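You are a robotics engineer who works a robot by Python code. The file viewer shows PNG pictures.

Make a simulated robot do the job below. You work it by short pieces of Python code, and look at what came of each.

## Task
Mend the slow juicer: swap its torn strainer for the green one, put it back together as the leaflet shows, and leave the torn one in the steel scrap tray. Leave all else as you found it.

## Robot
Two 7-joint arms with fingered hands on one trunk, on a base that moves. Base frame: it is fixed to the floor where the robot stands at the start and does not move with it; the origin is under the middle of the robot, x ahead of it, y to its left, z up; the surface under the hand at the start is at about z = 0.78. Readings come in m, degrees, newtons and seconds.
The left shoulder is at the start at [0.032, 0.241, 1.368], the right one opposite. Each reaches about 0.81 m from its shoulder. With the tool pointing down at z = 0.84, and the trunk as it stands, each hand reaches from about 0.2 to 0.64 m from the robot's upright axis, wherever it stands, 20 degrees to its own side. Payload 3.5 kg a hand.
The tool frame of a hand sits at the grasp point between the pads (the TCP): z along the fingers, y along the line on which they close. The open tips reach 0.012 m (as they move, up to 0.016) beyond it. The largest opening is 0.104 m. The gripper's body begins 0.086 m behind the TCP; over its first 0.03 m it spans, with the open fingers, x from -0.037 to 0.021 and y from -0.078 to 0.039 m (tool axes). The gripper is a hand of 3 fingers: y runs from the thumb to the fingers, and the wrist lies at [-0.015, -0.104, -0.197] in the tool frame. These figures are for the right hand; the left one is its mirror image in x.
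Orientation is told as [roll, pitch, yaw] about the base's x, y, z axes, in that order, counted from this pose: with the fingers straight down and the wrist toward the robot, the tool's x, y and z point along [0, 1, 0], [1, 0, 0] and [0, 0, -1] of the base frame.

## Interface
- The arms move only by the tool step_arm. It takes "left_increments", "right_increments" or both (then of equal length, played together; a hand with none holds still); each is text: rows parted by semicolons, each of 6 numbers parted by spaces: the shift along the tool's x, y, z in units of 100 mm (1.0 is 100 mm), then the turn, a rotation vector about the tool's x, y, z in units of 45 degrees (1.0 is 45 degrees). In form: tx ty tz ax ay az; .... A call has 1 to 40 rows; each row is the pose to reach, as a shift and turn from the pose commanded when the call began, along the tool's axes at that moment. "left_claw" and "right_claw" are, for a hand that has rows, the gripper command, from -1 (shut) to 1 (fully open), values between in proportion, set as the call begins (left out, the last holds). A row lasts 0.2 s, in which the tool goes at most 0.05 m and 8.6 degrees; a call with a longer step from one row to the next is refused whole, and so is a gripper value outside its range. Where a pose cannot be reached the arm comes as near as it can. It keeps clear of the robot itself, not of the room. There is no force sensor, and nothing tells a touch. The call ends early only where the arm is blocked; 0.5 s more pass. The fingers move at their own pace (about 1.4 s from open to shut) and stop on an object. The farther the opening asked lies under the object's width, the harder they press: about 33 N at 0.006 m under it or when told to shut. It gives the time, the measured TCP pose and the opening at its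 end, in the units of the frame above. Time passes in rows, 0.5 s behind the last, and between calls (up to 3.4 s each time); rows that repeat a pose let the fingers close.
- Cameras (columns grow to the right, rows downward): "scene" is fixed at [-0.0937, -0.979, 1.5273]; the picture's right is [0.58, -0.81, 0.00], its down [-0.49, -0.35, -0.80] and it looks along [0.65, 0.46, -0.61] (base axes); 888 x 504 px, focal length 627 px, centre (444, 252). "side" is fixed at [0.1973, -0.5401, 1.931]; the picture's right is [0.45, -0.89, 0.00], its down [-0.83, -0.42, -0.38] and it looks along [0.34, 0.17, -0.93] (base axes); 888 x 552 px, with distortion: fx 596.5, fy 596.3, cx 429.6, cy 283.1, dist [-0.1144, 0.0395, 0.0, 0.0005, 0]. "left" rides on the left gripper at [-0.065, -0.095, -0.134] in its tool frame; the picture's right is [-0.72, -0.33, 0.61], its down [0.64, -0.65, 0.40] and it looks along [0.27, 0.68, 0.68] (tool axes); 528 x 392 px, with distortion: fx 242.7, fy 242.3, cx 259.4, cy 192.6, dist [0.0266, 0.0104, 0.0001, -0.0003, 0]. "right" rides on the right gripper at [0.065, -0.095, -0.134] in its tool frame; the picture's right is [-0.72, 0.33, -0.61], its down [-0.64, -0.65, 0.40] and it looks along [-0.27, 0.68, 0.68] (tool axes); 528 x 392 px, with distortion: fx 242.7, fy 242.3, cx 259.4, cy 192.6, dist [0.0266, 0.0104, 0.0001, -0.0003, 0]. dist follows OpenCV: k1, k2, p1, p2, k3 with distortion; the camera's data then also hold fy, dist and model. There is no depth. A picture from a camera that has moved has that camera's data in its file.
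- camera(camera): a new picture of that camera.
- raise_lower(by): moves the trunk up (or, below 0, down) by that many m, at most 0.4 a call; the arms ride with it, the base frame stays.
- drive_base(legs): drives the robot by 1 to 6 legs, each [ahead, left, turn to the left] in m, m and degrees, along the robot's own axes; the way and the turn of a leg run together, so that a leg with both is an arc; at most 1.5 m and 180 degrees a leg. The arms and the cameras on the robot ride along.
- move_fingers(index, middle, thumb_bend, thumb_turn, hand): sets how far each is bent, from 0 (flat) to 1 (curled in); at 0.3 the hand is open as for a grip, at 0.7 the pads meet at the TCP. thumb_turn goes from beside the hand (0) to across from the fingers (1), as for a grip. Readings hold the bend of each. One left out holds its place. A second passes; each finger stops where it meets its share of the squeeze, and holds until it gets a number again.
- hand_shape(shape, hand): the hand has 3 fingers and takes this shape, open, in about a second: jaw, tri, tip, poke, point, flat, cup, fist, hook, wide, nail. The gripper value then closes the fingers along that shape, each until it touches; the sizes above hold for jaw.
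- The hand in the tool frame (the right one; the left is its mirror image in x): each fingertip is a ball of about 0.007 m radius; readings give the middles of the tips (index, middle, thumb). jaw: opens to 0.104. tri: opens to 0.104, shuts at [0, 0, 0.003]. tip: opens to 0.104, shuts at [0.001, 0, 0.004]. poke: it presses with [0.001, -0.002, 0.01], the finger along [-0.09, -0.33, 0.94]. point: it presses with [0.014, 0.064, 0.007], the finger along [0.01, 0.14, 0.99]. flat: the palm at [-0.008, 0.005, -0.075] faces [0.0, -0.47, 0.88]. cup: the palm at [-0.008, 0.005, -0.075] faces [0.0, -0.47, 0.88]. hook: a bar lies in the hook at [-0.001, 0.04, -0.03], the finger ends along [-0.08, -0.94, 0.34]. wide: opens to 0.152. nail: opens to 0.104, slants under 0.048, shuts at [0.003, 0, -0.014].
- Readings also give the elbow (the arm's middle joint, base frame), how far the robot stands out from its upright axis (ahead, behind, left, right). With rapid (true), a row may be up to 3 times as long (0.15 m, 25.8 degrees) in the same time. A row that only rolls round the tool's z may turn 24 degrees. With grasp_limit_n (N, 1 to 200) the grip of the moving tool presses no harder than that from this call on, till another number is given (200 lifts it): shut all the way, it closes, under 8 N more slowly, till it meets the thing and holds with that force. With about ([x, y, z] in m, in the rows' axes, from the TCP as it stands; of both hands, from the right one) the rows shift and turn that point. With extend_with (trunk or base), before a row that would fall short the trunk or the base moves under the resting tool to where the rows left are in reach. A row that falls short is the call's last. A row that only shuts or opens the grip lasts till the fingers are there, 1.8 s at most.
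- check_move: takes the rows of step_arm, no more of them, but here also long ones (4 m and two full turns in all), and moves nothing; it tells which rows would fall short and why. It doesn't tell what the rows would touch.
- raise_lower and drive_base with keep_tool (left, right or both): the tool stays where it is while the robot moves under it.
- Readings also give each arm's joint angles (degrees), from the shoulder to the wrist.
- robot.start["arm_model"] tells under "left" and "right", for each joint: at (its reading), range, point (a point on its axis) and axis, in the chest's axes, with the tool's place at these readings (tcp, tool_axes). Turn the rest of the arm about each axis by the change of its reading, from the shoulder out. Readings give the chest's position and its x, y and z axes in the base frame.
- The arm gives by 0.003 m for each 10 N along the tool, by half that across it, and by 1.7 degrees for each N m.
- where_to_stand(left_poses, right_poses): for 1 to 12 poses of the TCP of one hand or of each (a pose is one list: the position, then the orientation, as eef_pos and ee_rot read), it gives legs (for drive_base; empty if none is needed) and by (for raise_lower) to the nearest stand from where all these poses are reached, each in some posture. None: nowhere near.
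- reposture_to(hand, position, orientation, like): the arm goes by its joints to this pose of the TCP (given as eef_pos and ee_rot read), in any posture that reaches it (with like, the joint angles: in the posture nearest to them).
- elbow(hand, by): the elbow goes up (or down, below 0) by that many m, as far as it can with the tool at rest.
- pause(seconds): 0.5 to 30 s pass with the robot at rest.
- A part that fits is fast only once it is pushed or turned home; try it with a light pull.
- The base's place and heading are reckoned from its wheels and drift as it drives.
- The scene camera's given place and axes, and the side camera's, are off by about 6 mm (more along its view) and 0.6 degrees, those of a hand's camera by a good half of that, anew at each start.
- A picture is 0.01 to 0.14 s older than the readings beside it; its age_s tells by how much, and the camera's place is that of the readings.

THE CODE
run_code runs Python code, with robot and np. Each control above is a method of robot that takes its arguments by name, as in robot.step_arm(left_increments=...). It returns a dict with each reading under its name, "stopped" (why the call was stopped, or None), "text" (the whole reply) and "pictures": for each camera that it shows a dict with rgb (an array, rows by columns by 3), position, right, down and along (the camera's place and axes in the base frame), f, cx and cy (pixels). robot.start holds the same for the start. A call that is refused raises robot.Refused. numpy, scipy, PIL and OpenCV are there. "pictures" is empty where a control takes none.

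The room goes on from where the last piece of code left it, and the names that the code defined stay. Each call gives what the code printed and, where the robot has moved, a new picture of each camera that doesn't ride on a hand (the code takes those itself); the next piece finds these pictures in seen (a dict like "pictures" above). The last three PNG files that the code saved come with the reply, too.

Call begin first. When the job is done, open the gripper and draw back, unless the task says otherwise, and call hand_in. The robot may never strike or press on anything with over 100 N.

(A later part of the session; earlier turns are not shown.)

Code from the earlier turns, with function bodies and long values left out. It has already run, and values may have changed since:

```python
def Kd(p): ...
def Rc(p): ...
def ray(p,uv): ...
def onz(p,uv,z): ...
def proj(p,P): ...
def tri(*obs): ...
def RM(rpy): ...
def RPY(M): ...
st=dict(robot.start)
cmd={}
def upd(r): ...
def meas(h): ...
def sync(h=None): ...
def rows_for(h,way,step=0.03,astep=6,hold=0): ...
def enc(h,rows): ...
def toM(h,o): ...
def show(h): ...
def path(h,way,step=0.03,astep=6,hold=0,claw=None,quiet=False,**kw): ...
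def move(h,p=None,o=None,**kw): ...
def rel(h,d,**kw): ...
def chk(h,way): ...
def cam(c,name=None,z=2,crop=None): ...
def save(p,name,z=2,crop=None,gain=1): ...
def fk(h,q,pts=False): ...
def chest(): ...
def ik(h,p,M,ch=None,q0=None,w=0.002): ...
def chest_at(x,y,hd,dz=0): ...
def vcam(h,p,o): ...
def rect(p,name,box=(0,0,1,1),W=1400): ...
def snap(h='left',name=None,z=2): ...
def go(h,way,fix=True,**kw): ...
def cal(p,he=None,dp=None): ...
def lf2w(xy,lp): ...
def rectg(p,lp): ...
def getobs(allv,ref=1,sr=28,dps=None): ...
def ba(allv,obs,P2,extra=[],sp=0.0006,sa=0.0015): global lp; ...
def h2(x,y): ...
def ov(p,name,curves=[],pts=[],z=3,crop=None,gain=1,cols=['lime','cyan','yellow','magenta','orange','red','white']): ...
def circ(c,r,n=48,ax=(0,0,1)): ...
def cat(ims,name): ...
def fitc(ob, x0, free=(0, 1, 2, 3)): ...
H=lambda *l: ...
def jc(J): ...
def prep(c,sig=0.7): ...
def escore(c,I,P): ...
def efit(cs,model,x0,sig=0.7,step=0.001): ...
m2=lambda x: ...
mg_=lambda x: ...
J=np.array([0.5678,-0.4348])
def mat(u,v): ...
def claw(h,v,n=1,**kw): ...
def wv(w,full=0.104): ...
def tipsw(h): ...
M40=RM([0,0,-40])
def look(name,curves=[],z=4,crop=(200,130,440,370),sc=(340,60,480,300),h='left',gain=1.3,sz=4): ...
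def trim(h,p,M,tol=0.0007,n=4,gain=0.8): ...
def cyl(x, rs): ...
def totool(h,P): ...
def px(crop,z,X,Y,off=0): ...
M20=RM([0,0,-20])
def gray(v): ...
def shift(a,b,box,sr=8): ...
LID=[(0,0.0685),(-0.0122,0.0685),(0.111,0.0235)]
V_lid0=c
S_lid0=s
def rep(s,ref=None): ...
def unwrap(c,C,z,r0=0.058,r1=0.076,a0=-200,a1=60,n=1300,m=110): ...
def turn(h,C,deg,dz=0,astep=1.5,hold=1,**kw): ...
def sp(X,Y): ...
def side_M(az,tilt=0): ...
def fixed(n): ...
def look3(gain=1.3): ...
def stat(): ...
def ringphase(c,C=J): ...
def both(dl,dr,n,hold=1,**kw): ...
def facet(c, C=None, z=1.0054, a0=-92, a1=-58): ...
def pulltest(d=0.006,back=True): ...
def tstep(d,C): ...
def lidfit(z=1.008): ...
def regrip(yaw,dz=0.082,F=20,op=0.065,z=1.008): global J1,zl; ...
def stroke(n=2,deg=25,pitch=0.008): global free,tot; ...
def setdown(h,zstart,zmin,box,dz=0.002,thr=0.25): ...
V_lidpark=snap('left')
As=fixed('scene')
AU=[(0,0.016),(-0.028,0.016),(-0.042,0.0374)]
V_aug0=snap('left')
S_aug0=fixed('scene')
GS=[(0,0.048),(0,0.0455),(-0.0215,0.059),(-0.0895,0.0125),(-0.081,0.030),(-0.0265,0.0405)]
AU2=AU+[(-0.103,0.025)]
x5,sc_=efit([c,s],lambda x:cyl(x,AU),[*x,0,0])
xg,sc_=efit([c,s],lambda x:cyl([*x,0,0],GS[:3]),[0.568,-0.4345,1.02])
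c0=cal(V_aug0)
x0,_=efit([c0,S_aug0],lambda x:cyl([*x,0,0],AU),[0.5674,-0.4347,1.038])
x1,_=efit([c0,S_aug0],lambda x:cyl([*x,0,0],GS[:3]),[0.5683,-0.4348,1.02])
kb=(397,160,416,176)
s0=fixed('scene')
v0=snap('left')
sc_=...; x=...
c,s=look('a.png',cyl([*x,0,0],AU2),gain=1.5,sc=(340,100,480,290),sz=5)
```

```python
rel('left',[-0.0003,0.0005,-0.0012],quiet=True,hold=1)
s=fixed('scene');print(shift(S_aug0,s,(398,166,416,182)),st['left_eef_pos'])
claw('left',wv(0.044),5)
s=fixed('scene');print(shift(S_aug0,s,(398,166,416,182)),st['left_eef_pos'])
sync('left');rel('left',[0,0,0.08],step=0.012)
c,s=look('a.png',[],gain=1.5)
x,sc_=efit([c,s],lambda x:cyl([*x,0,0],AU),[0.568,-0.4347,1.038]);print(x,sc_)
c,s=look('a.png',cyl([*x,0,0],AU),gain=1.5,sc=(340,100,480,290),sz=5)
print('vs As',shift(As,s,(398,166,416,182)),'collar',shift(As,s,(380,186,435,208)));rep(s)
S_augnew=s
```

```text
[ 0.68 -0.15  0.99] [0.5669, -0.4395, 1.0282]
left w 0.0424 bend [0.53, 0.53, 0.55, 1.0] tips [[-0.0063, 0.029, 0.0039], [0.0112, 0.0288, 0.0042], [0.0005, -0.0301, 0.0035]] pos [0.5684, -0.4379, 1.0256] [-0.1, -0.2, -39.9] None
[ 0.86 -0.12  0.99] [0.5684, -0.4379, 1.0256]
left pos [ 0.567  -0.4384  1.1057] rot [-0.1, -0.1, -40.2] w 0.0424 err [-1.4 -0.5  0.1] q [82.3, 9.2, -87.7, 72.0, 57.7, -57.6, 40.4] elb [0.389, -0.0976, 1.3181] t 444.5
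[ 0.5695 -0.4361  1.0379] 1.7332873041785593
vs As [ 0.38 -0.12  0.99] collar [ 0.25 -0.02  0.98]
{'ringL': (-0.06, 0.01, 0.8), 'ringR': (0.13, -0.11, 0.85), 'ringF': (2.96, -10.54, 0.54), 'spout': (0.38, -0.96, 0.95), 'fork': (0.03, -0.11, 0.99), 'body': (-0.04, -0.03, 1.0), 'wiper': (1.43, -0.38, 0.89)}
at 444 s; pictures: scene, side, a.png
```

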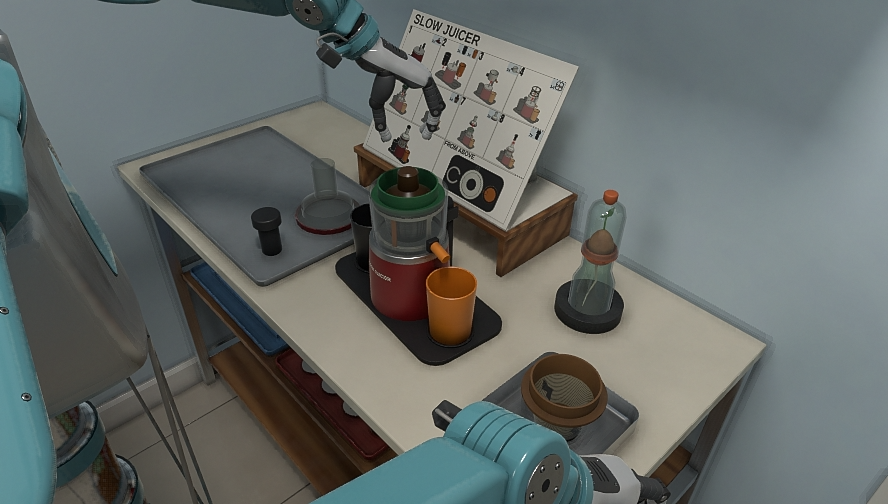

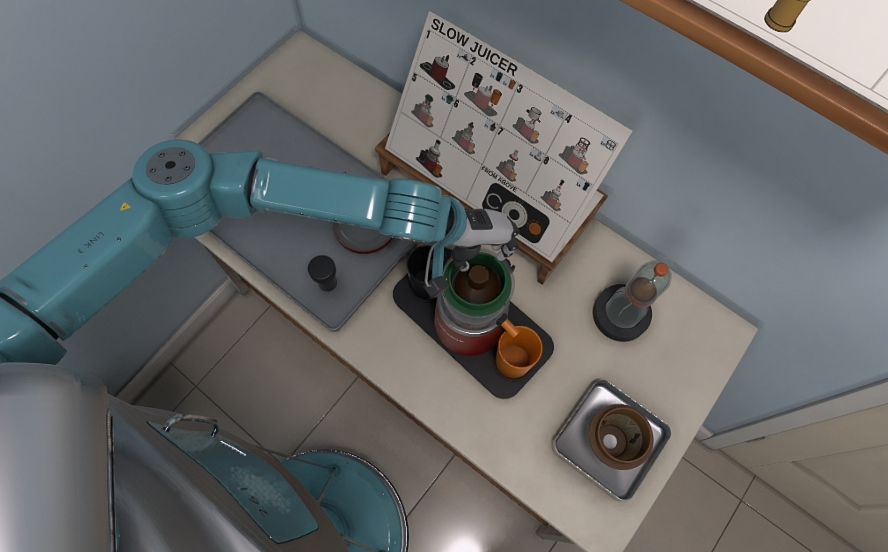

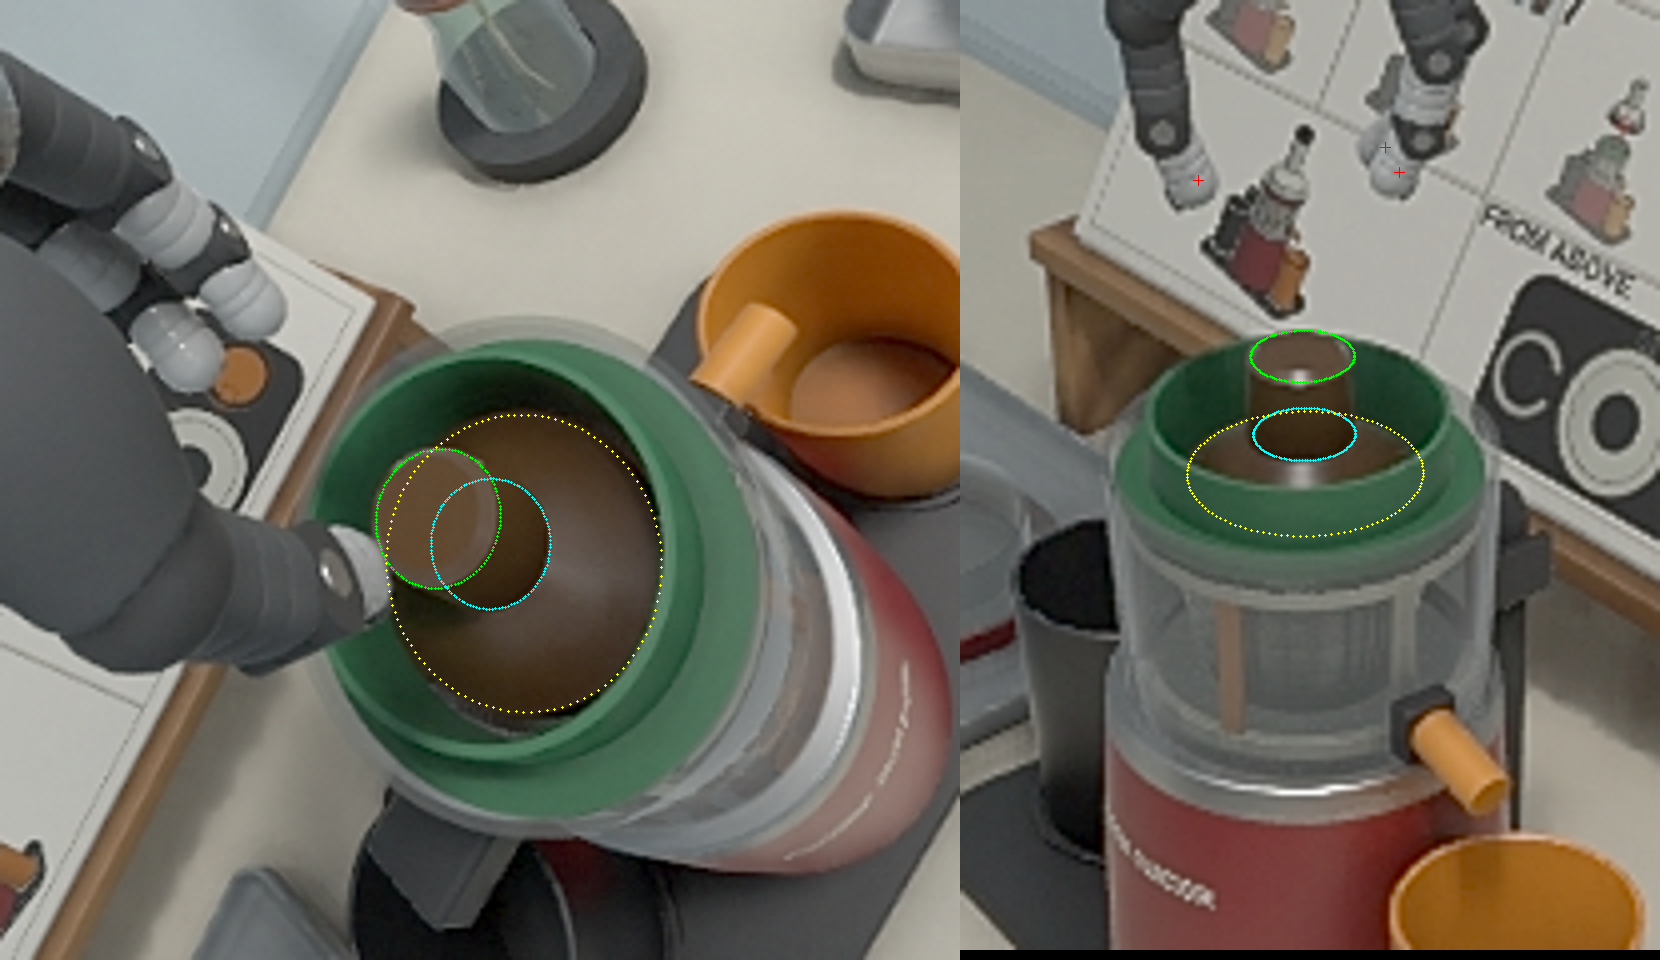

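```python
pl=np.array([0.6674,-0.1397,0.8807])
go('left',[(np.array([0.57,-0.38,1.12]),M40),(np.array([0.63,-0.20,1.08]),M20),(np.r_[pl[:2],1.0],M20)],step=0.03)
claw('left',wv(0.07),4)
go('left',(np.r_[pl[:2],0.94],M20),step=0.02)
c,s=look('a.png',[],gain=1.5,sc=(260,80,400,280))
x,sc_=efit([c,s],lambda x:cyl([*x,0,0],LID),[0.666,-0.138,0.797],sig=1.0);x,sc_=efit([c,s],lambda x:cyl([*x,0,0],LID),x);print(x,sc_)
c,s=look('a.png',cyl([*x,0,0],LID),gain=1.5,sc=(260,80,400,280));XL=x
```

```text
left pos [ 0.6674 -0.1391  0.9997] rot [0.2, -0.2, -20.2] w 0.0426 err [ 0.   0.6 -0.3] q [71.3, 40.8, -88.2, 70.0, 59.0, -40.2, 32.6] elb [0.3544, 0.0651, 1.279] t 448.6
left w 0.069 bend [0.43, 0.43, 0.44, 0.99] tips [[-0.0061, 0.0415, 0.0042], [0.0127, 0.0424, 0.0036], [0.0003, -0.043, 0.0031]] pos [0.6676, -0.1392, 0.9999] [0.2, -0.2, -20.2] None
left pos [ 0.6666 -0.1395  0.9397] rot [-0.2, 0.1, -20.2] w 0.069 err [-0.8  0.2 -0.3] q [66.0, 35.2, -89.8, 59.0, 60.3, -32.2, 29.4] elb [0.3562, 0.0438, 1.2533] t 451.2
[ 0.6657 -0.1387  0.7975] 1.2929216413178104
at 451 s; pictures: scene, side, a.png
```

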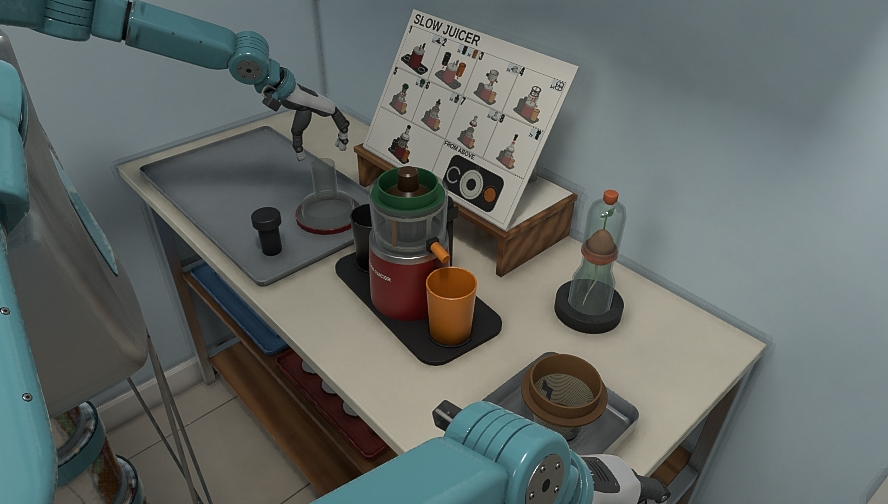

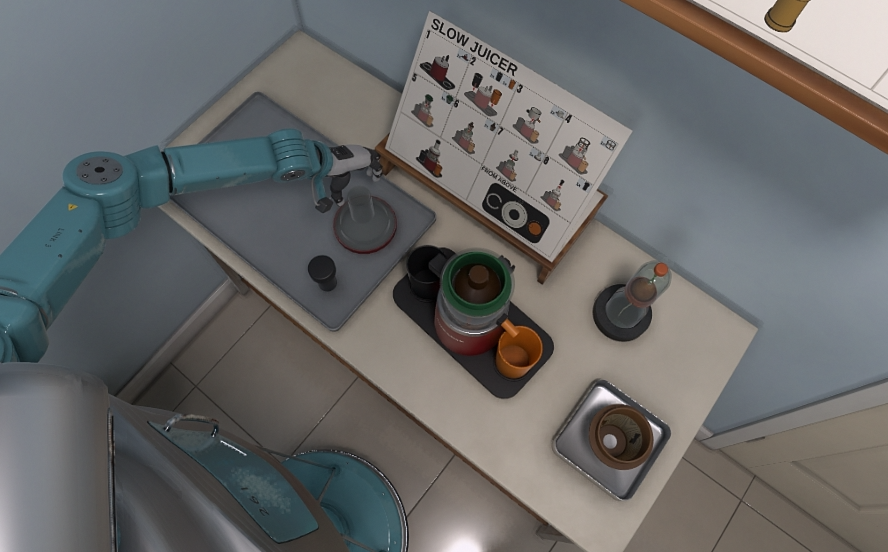

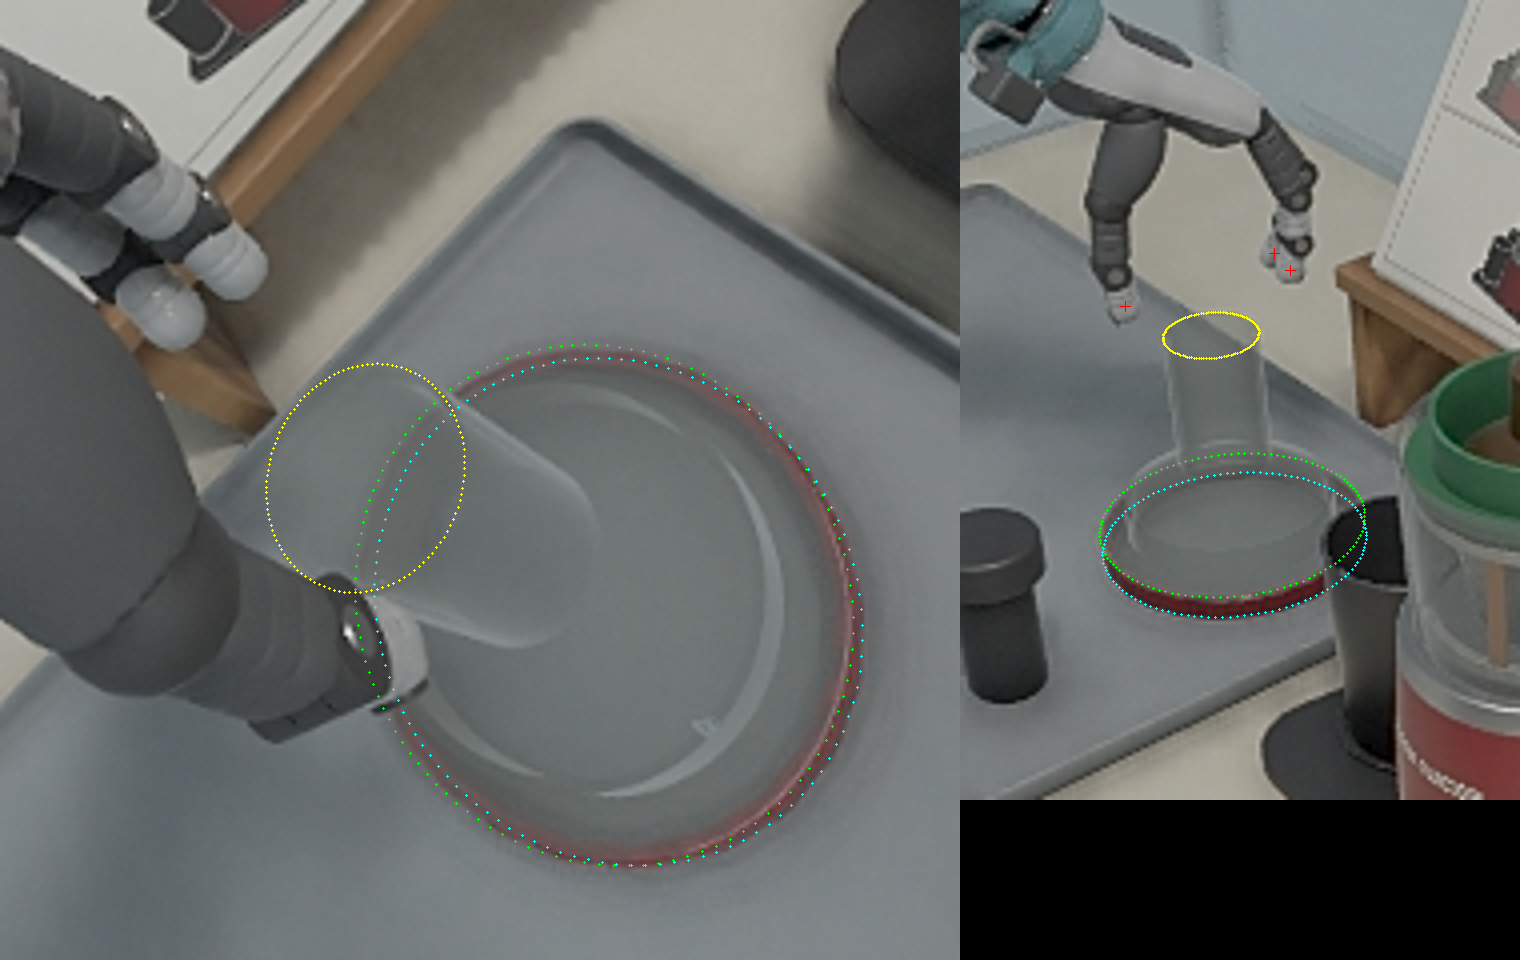

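```python
pg=np.r_[XL[:2],0.8805]-M20@np.array([0.0012,-0.0015,0])
go('left',(pg,M20),step=0.01)
c,s=look('a.png',[],gain=1.5,sc=(260,80,400,280))
x,sc_=efit([c,s],lambda x:cyl([*x,0,0],LID),XL);print(x,sc_,totool('left',x),shift(V_lidpark,c,(345,200,385,240)))
c0=c
claw('left',-1,8,grasp_limit_n=20)
c=cal(snap('left'));print('moved on closing',shift(c0,c,(345,200,385,240)));c0=c
sync('left');rel('left',[0,0,0.025],step=0.005)
c,s=look('a.png',[],gain=1.5,sc=(260,80,400,280));print('slip',shift(c0,c,(345,200,385,240)))
x,sc_=efit([c,s],lambda x:cyl(x,LID),[*XL[:2],0.822,0,0]);print(x,sc_,totool('left',x[:3]))
c,s=look('a.png',cyl(x,LID),gain=1.5,sc=(260,80,400,280));Vlh=c
```

```text
left pos [ 0.6673 -0.14    0.88  ] rot [-0.1, 0.0, -20.2] w 0.069 err [ 0.6  0.3 -0.5] q [60.0, 26.9, -88.4, 42.2, 67.7, -24.2, 17.7] elb [0.3523, 0.0004, 1.2186] t 453.8
[ 0.6644 -0.1381  0.7981] 1.138768955674783 [ 0.0009 -0.0034  0.0819] [-1.08  2.03  0.99]
left w 0.0392 bend [0.55, 0.56, 0.55, 1.0] tips [[-0.0061, 0.0258, 0.0034], [0.01, 0.0246, 0.004], [0.0002, -0.0295, 0.0033]] pos [0.6673, -0.1398, 0.8797] [-0.1, 0.0, -20.2] None
moved on closing [ 0.49 -1.43  0.99]
left pos [ 0.6658 -0.1394  0.9051] rot [-0.1, 0.0, -20.2] w 0.0374 err [-1.5  0.4  0.4] q [62.1, 31.1, -88.3, 50.7, 62.2, -28.0, 24.6] elb [0.3531, 0.0212, 1.2341] t 458.2
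slip [ 0.11 -1.    0.54]
[ 0.6648 -0.1383  0.8209  0.0332  0.0074] 1.3424106835157916 [ 0.0008 -0.0013  0.0842]
at 458 s; pictures: scene, side, a.png
```

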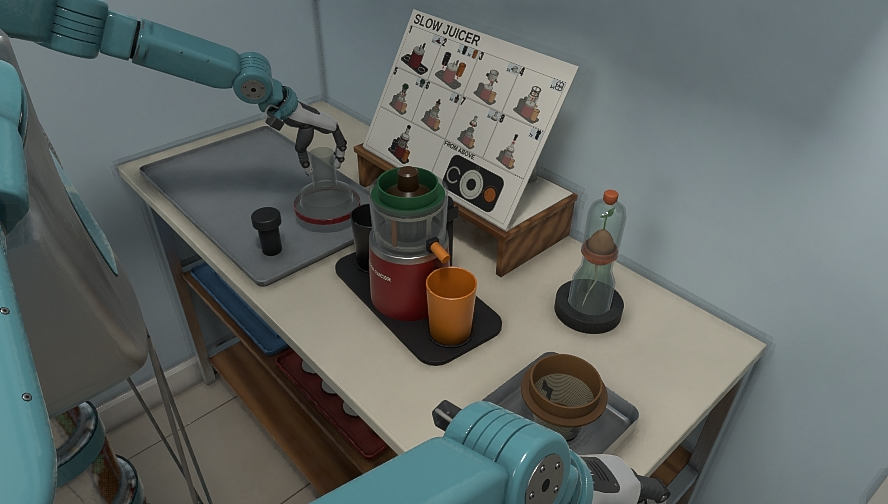

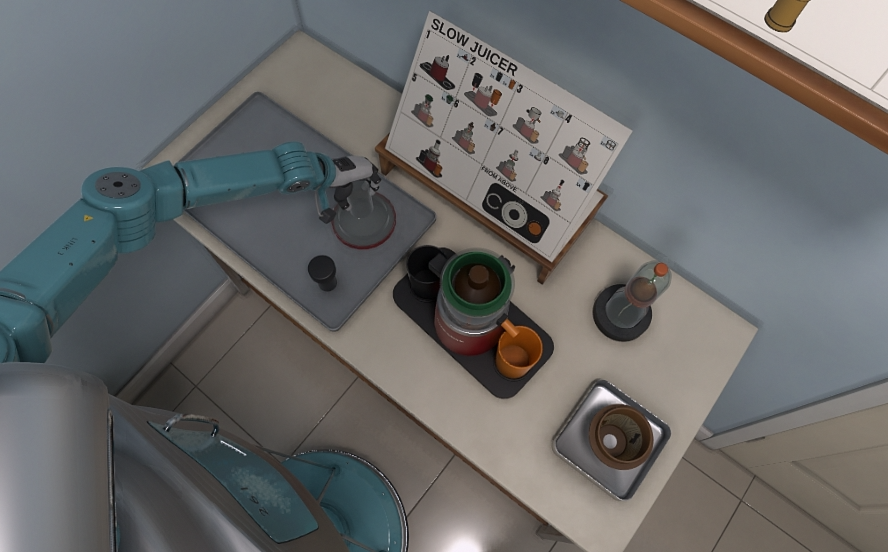

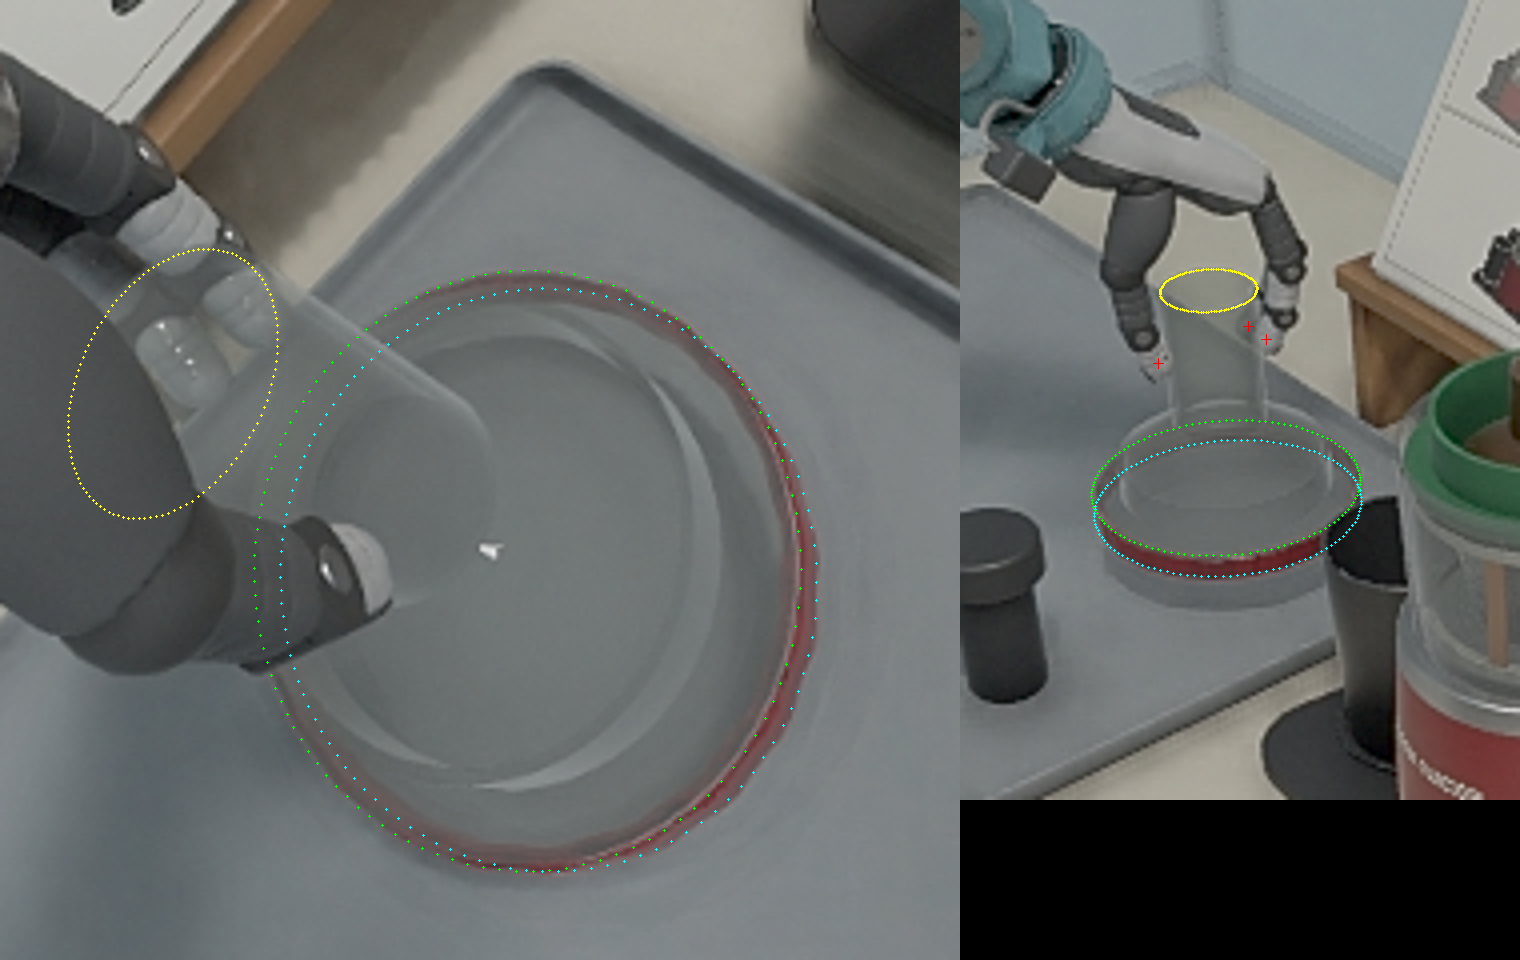

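```python
M35=RM([0,0,-33])
go('left',[(np.array([0.655,-0.14,1.0]),M20),(np.array([0.62,-0.16,1.16]),M20),(np.array([0.58,-0.30,1.17]),M35),(np.array([0.5692,-0.4365,1.165]),M35)],step=0.02)
c,s=look('a.png',[],gain=1.5)
for t0 in [(0,0),(0.03,0.0),(-0.02,0.02)]:
    x,sc_=efit([c,s],lambda x:cyl(x,LID),[0.568,-0.4348,1.081,*t0],sig=1.0,step=0.002);x,sc_=efit([c,s],lambda x:cyl(x,LID),x,step=0.002);print(x,sc_,totool('left',x[:3]))
c,s=look('a.png',cyl(x,LID),gain=1.5,sc=(340,40,480,260),sz=5)
```

```text
left pos [ 0.5698 -0.4373  1.1655] rot [0.2, 0.0, -33.4] w 0.0377 err [ 0.6 -0.8  0.5] q [88.9, 8.4, -86.2, 73.6, 59.6, -66.0, 47.7] elb [0.3933, -0.1072, 1.3548] t 465.6
[ 0.567  -0.4352  1.0815  0.0264 -0.0068] 1.5345521833015374 [-0.0001 -0.0035  0.084 ]
[ 0.567  -0.4352  1.0815  0.0263 -0.0068] 1.534549752979511 [-0.0001 -0.0035  0.084 ]
[ 0.567  -0.4352  1.0815  0.0263 -0.0068] 1.534535705626819 [-0.0001 -0.0035  0.084 ]
at 466 s; pictures: scene, side, a.png
```

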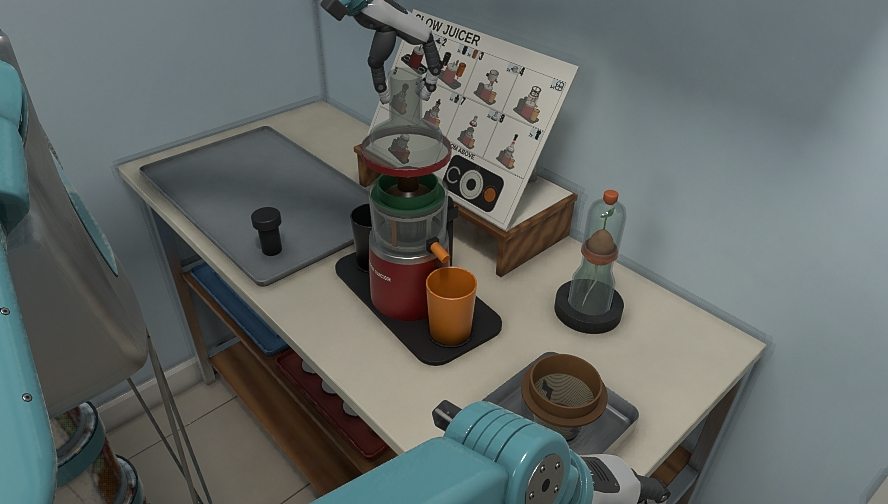

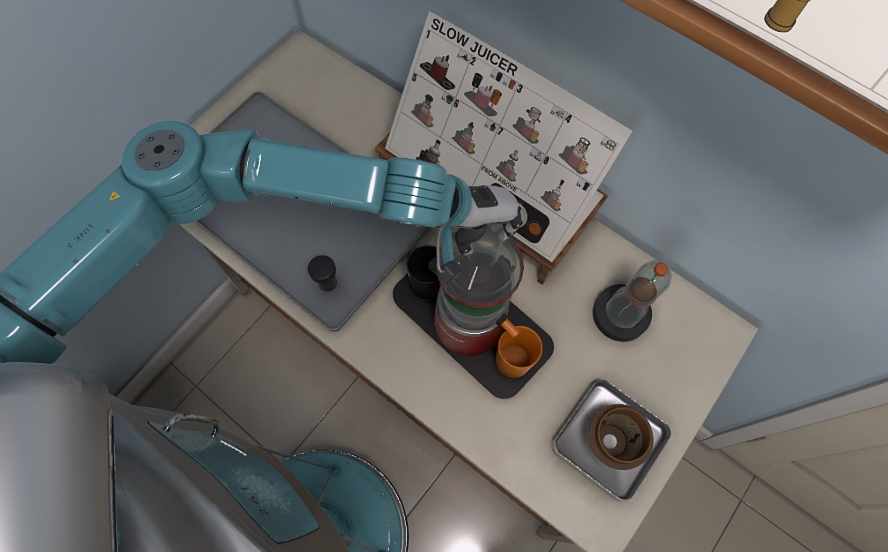

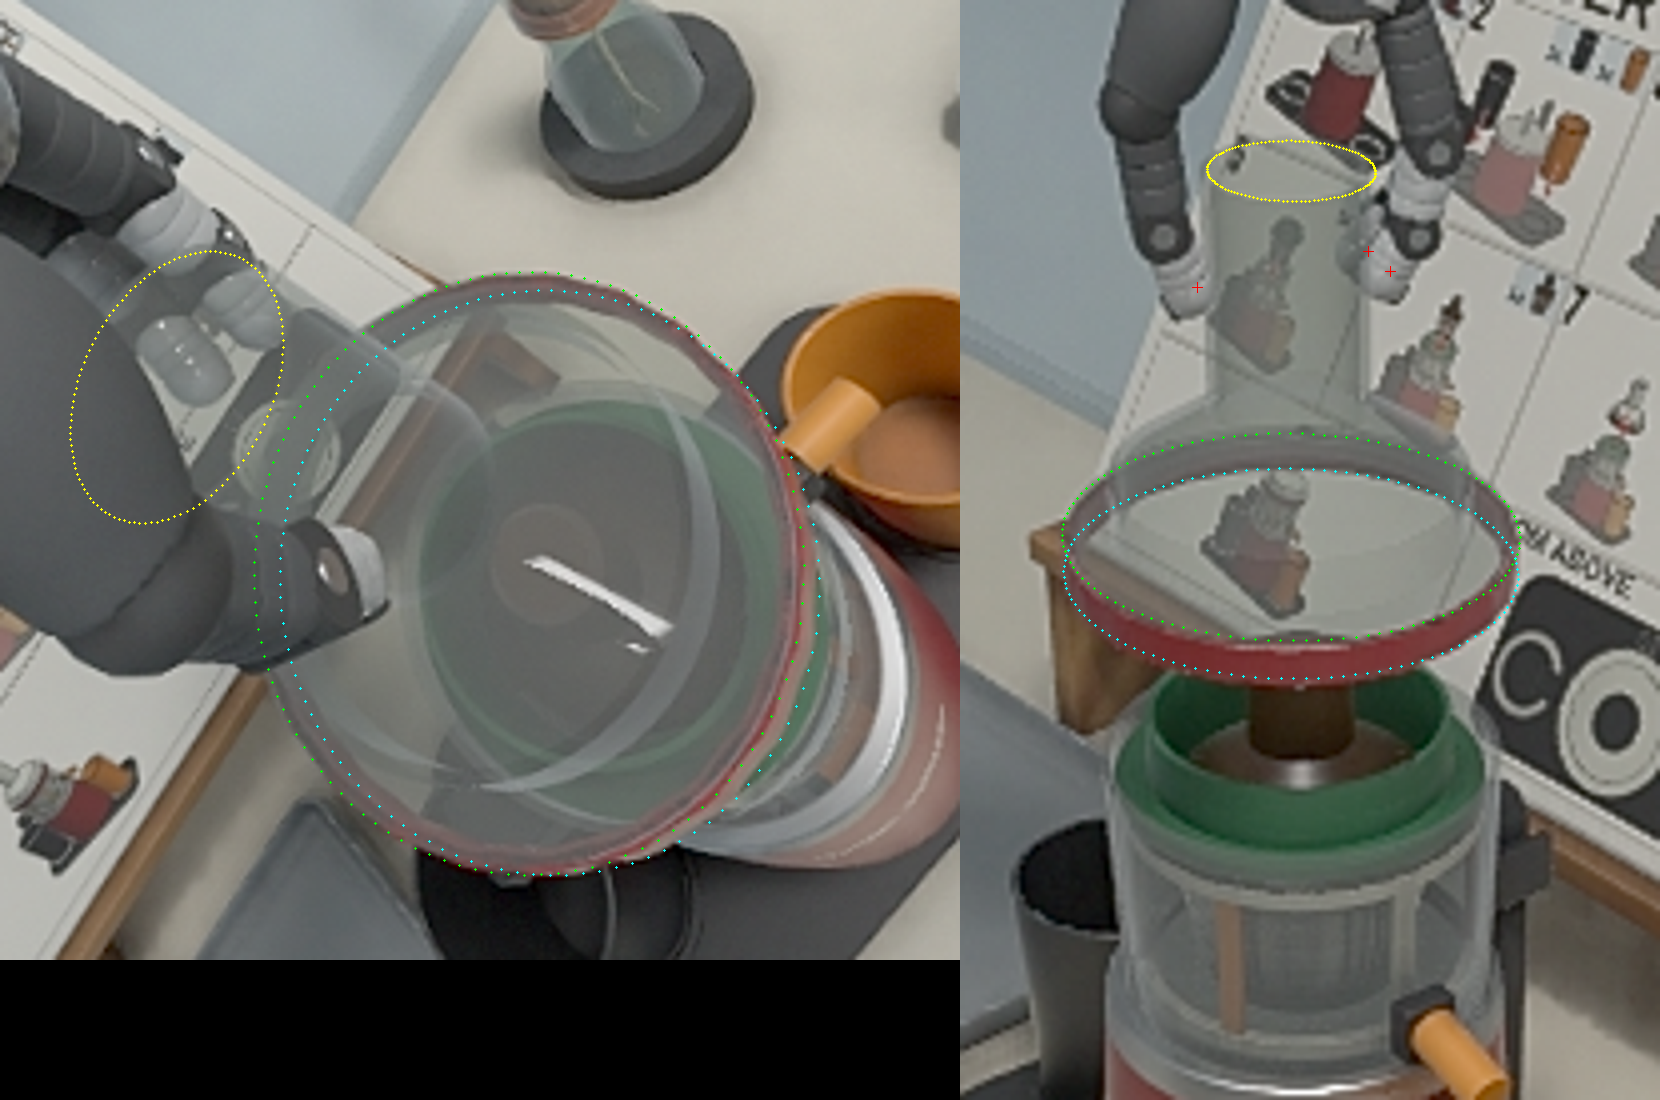

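```python
x0,sc_=efit([cal(V_lid0),S_lid0],lambda x:cyl(x,LID),[*J,1.006,0,0],sig=1.0,step=0.002);x0,sc_=efit([cal(V_lid0),S_lid0],lambda x:cyl(x,LID),x0,step=0.002);print('orig',x0,sc_,V_lid0['tcp'])
sd=fixed('side')
for cs in ([c,s,sd],[s,sd],[s],[c]):
    x1,sc_=efit(cs,lambda x:cyl(x,LID[:2]),[0.568,-0.4348,1.081,0,0],sig=1.0,step=0.002);x1,sc_=efit(cs,lambda x:cyl(x,LID[:2]),x1,step=0.002);print(len(cs),x1,sc_)
x3,sc_=efit([c,s],lambda x:cyl([*x,0,0],LID),[0.568,-0.4348,1.081]);print('level',x3,sc_)
cat([ov(S_lid0,None,cyl(x0,LID),z=7,crop=(350,100,465,235),gain=1.5),ov(s,None,cyl([*x3,0,0],LID),z=7,crop=(350,55,465,190),gain=1.5)],'a.png')
cat([ov(cal(V_lid0),None,cyl(x0,LID),z=4,crop=(200,170,420,370),gain=1.5),ov(c,None,cyl([*x3,0,0],LID),z=4,crop=(200,170,420,370),gain=1.5)],'b.png')
```

```text
orig [ 0.5669 -0.4333  1.006   0.0065 -0.0089] 1.4065196695724924 [ 0.5671 -0.4375  1.0935]
3 [ 0.5673 -0.435   1.0805  0.0137 -0.0058] 1.1883266346358061
2 [ 0.5682 -0.4343  1.0793 -0.0002 -0.0078] 1.2959891518811824
1 [ 0.5798 -0.4237  1.071  -0.0117 -0.0119] 1.4445627226059545
1 [ 0.5671 -0.4351  1.0828 -0.0095 -0.0182] 1.0070999251231254
level [ 0.5672 -0.4351  1.0812] 1.4794697116649502
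at 466 s; pictures: a.png, b.png
```

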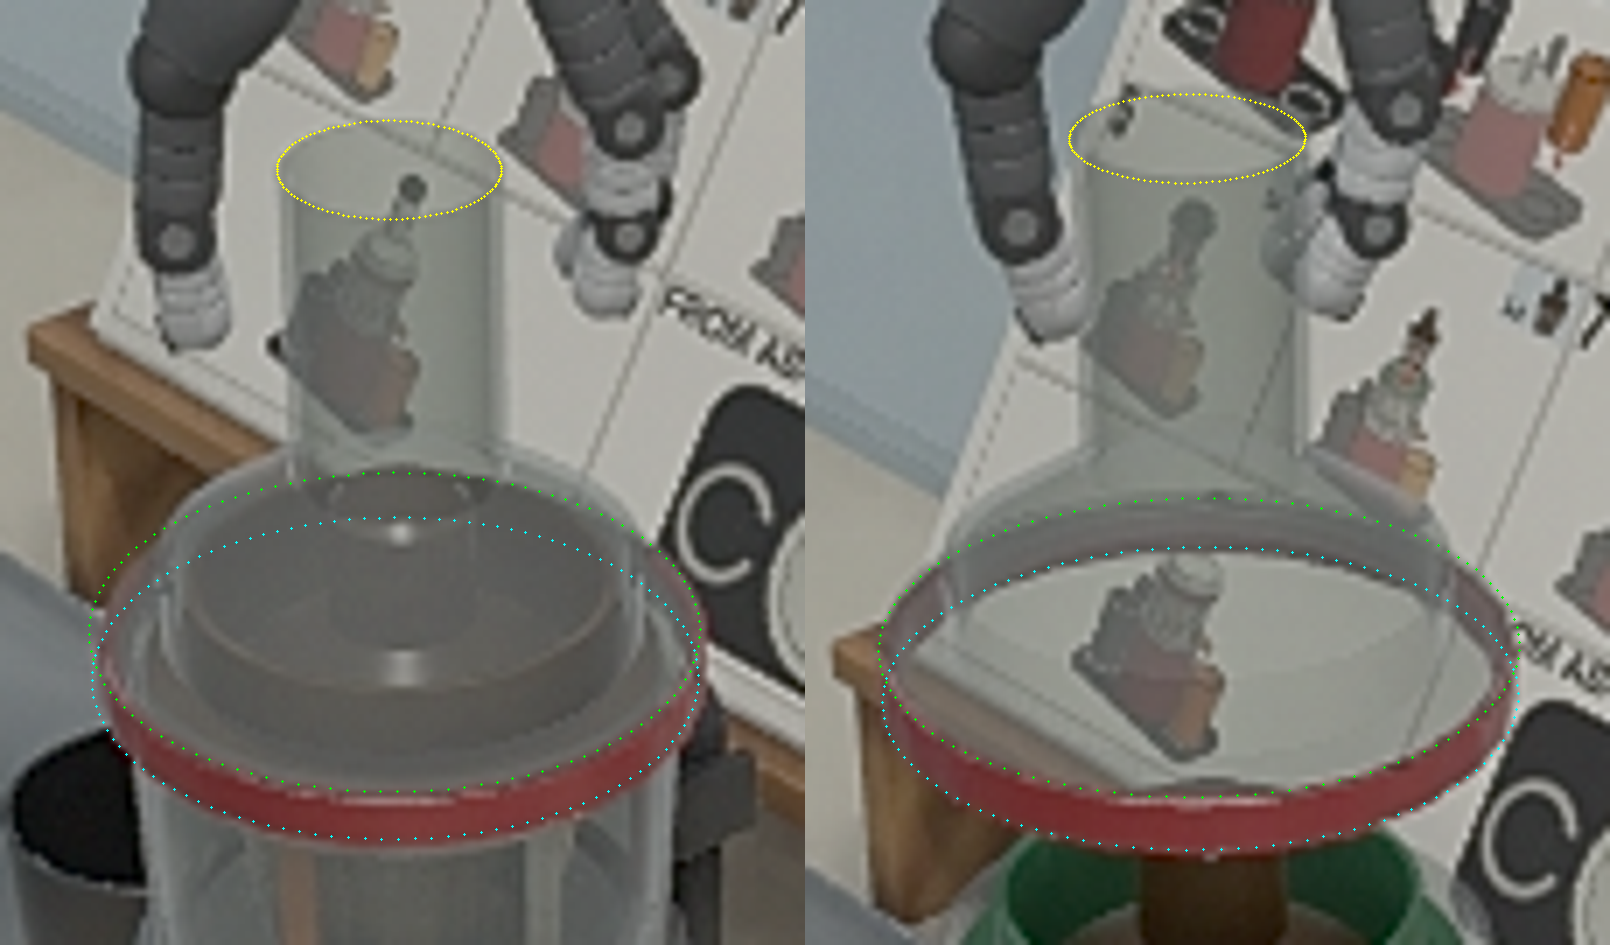

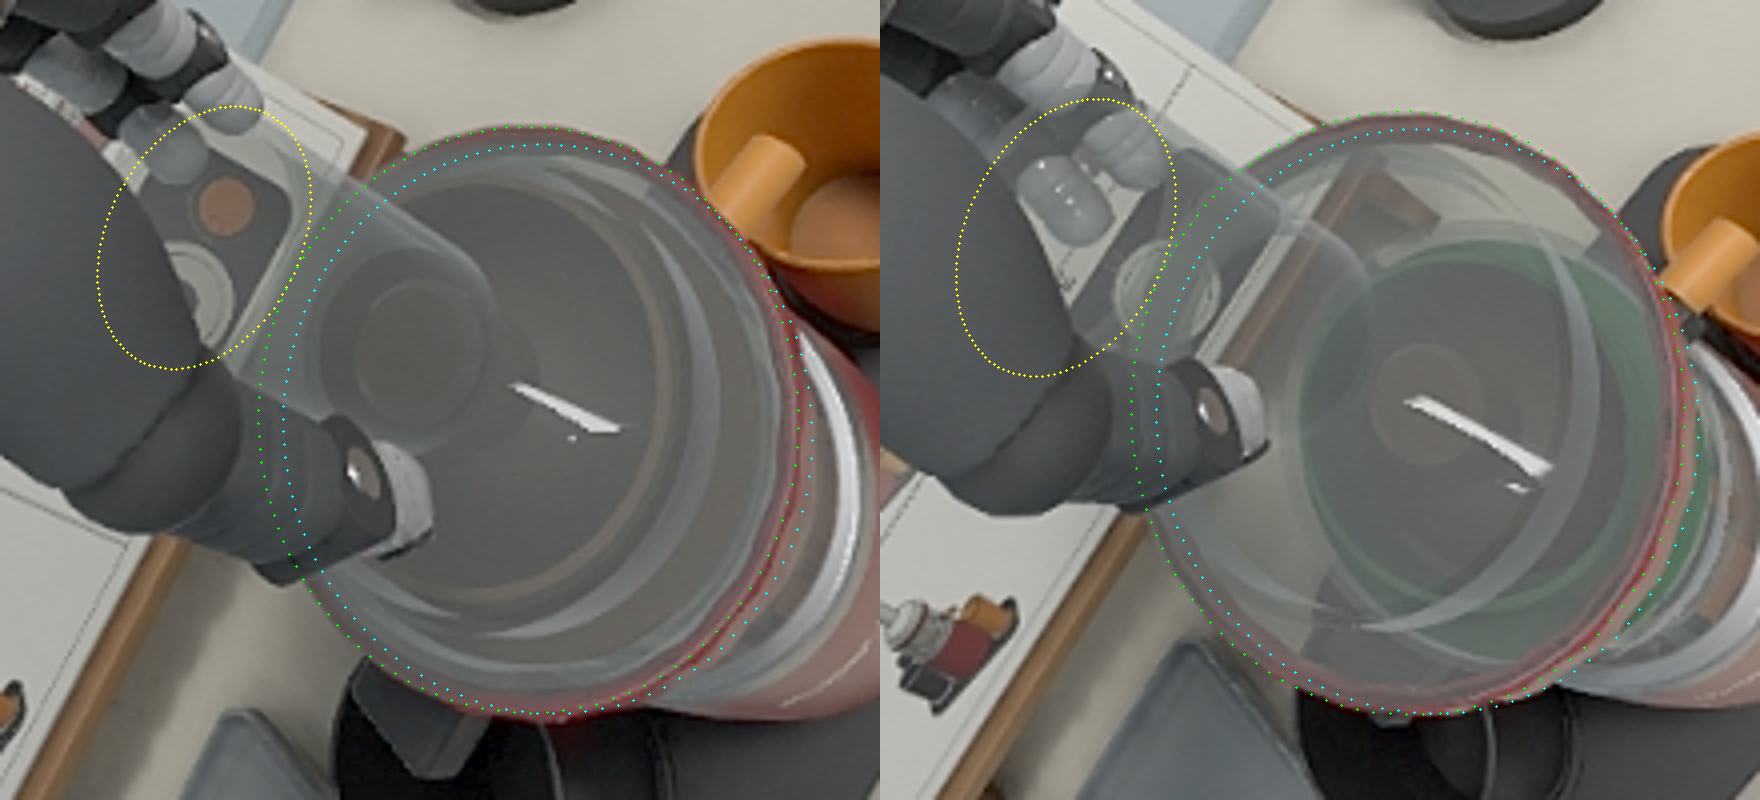

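```python
go('left',(np.array([0.5700,-0.4362,1.112]),M35),step=0.008)
x,c,s=lidfit(1.028);print(x,totool('left',x))
print('ring vs orig',shift(S_lid0,s,(378,206,425,218),16))
c,s=look('a.png',cyl([*x,0,0],LID)+[circ([0.569,-0.4355,1.004],0.0635,120)],gain=1.5,sc=(340,80,480,280),sz=5)
```

```text
left pos [ 0.5699 -0.4352  1.1122] rot [-0.1, 0.3, -32.8] w 0.0369 err [-0.1  1.   0.2] q [83.4, 8.1, -88.1, 72.3, 54.6, -61.9, 49.6] elb [0.3903, -0.1082, 1.3228] t 467.9
[ 0.5658 -0.4359  1.0286] [-0.0027 -0.0026  0.0837]
ring vs orig [ -1.26 -12.13   0.64]
at 468 s; pictures: scene, side, a.png
```

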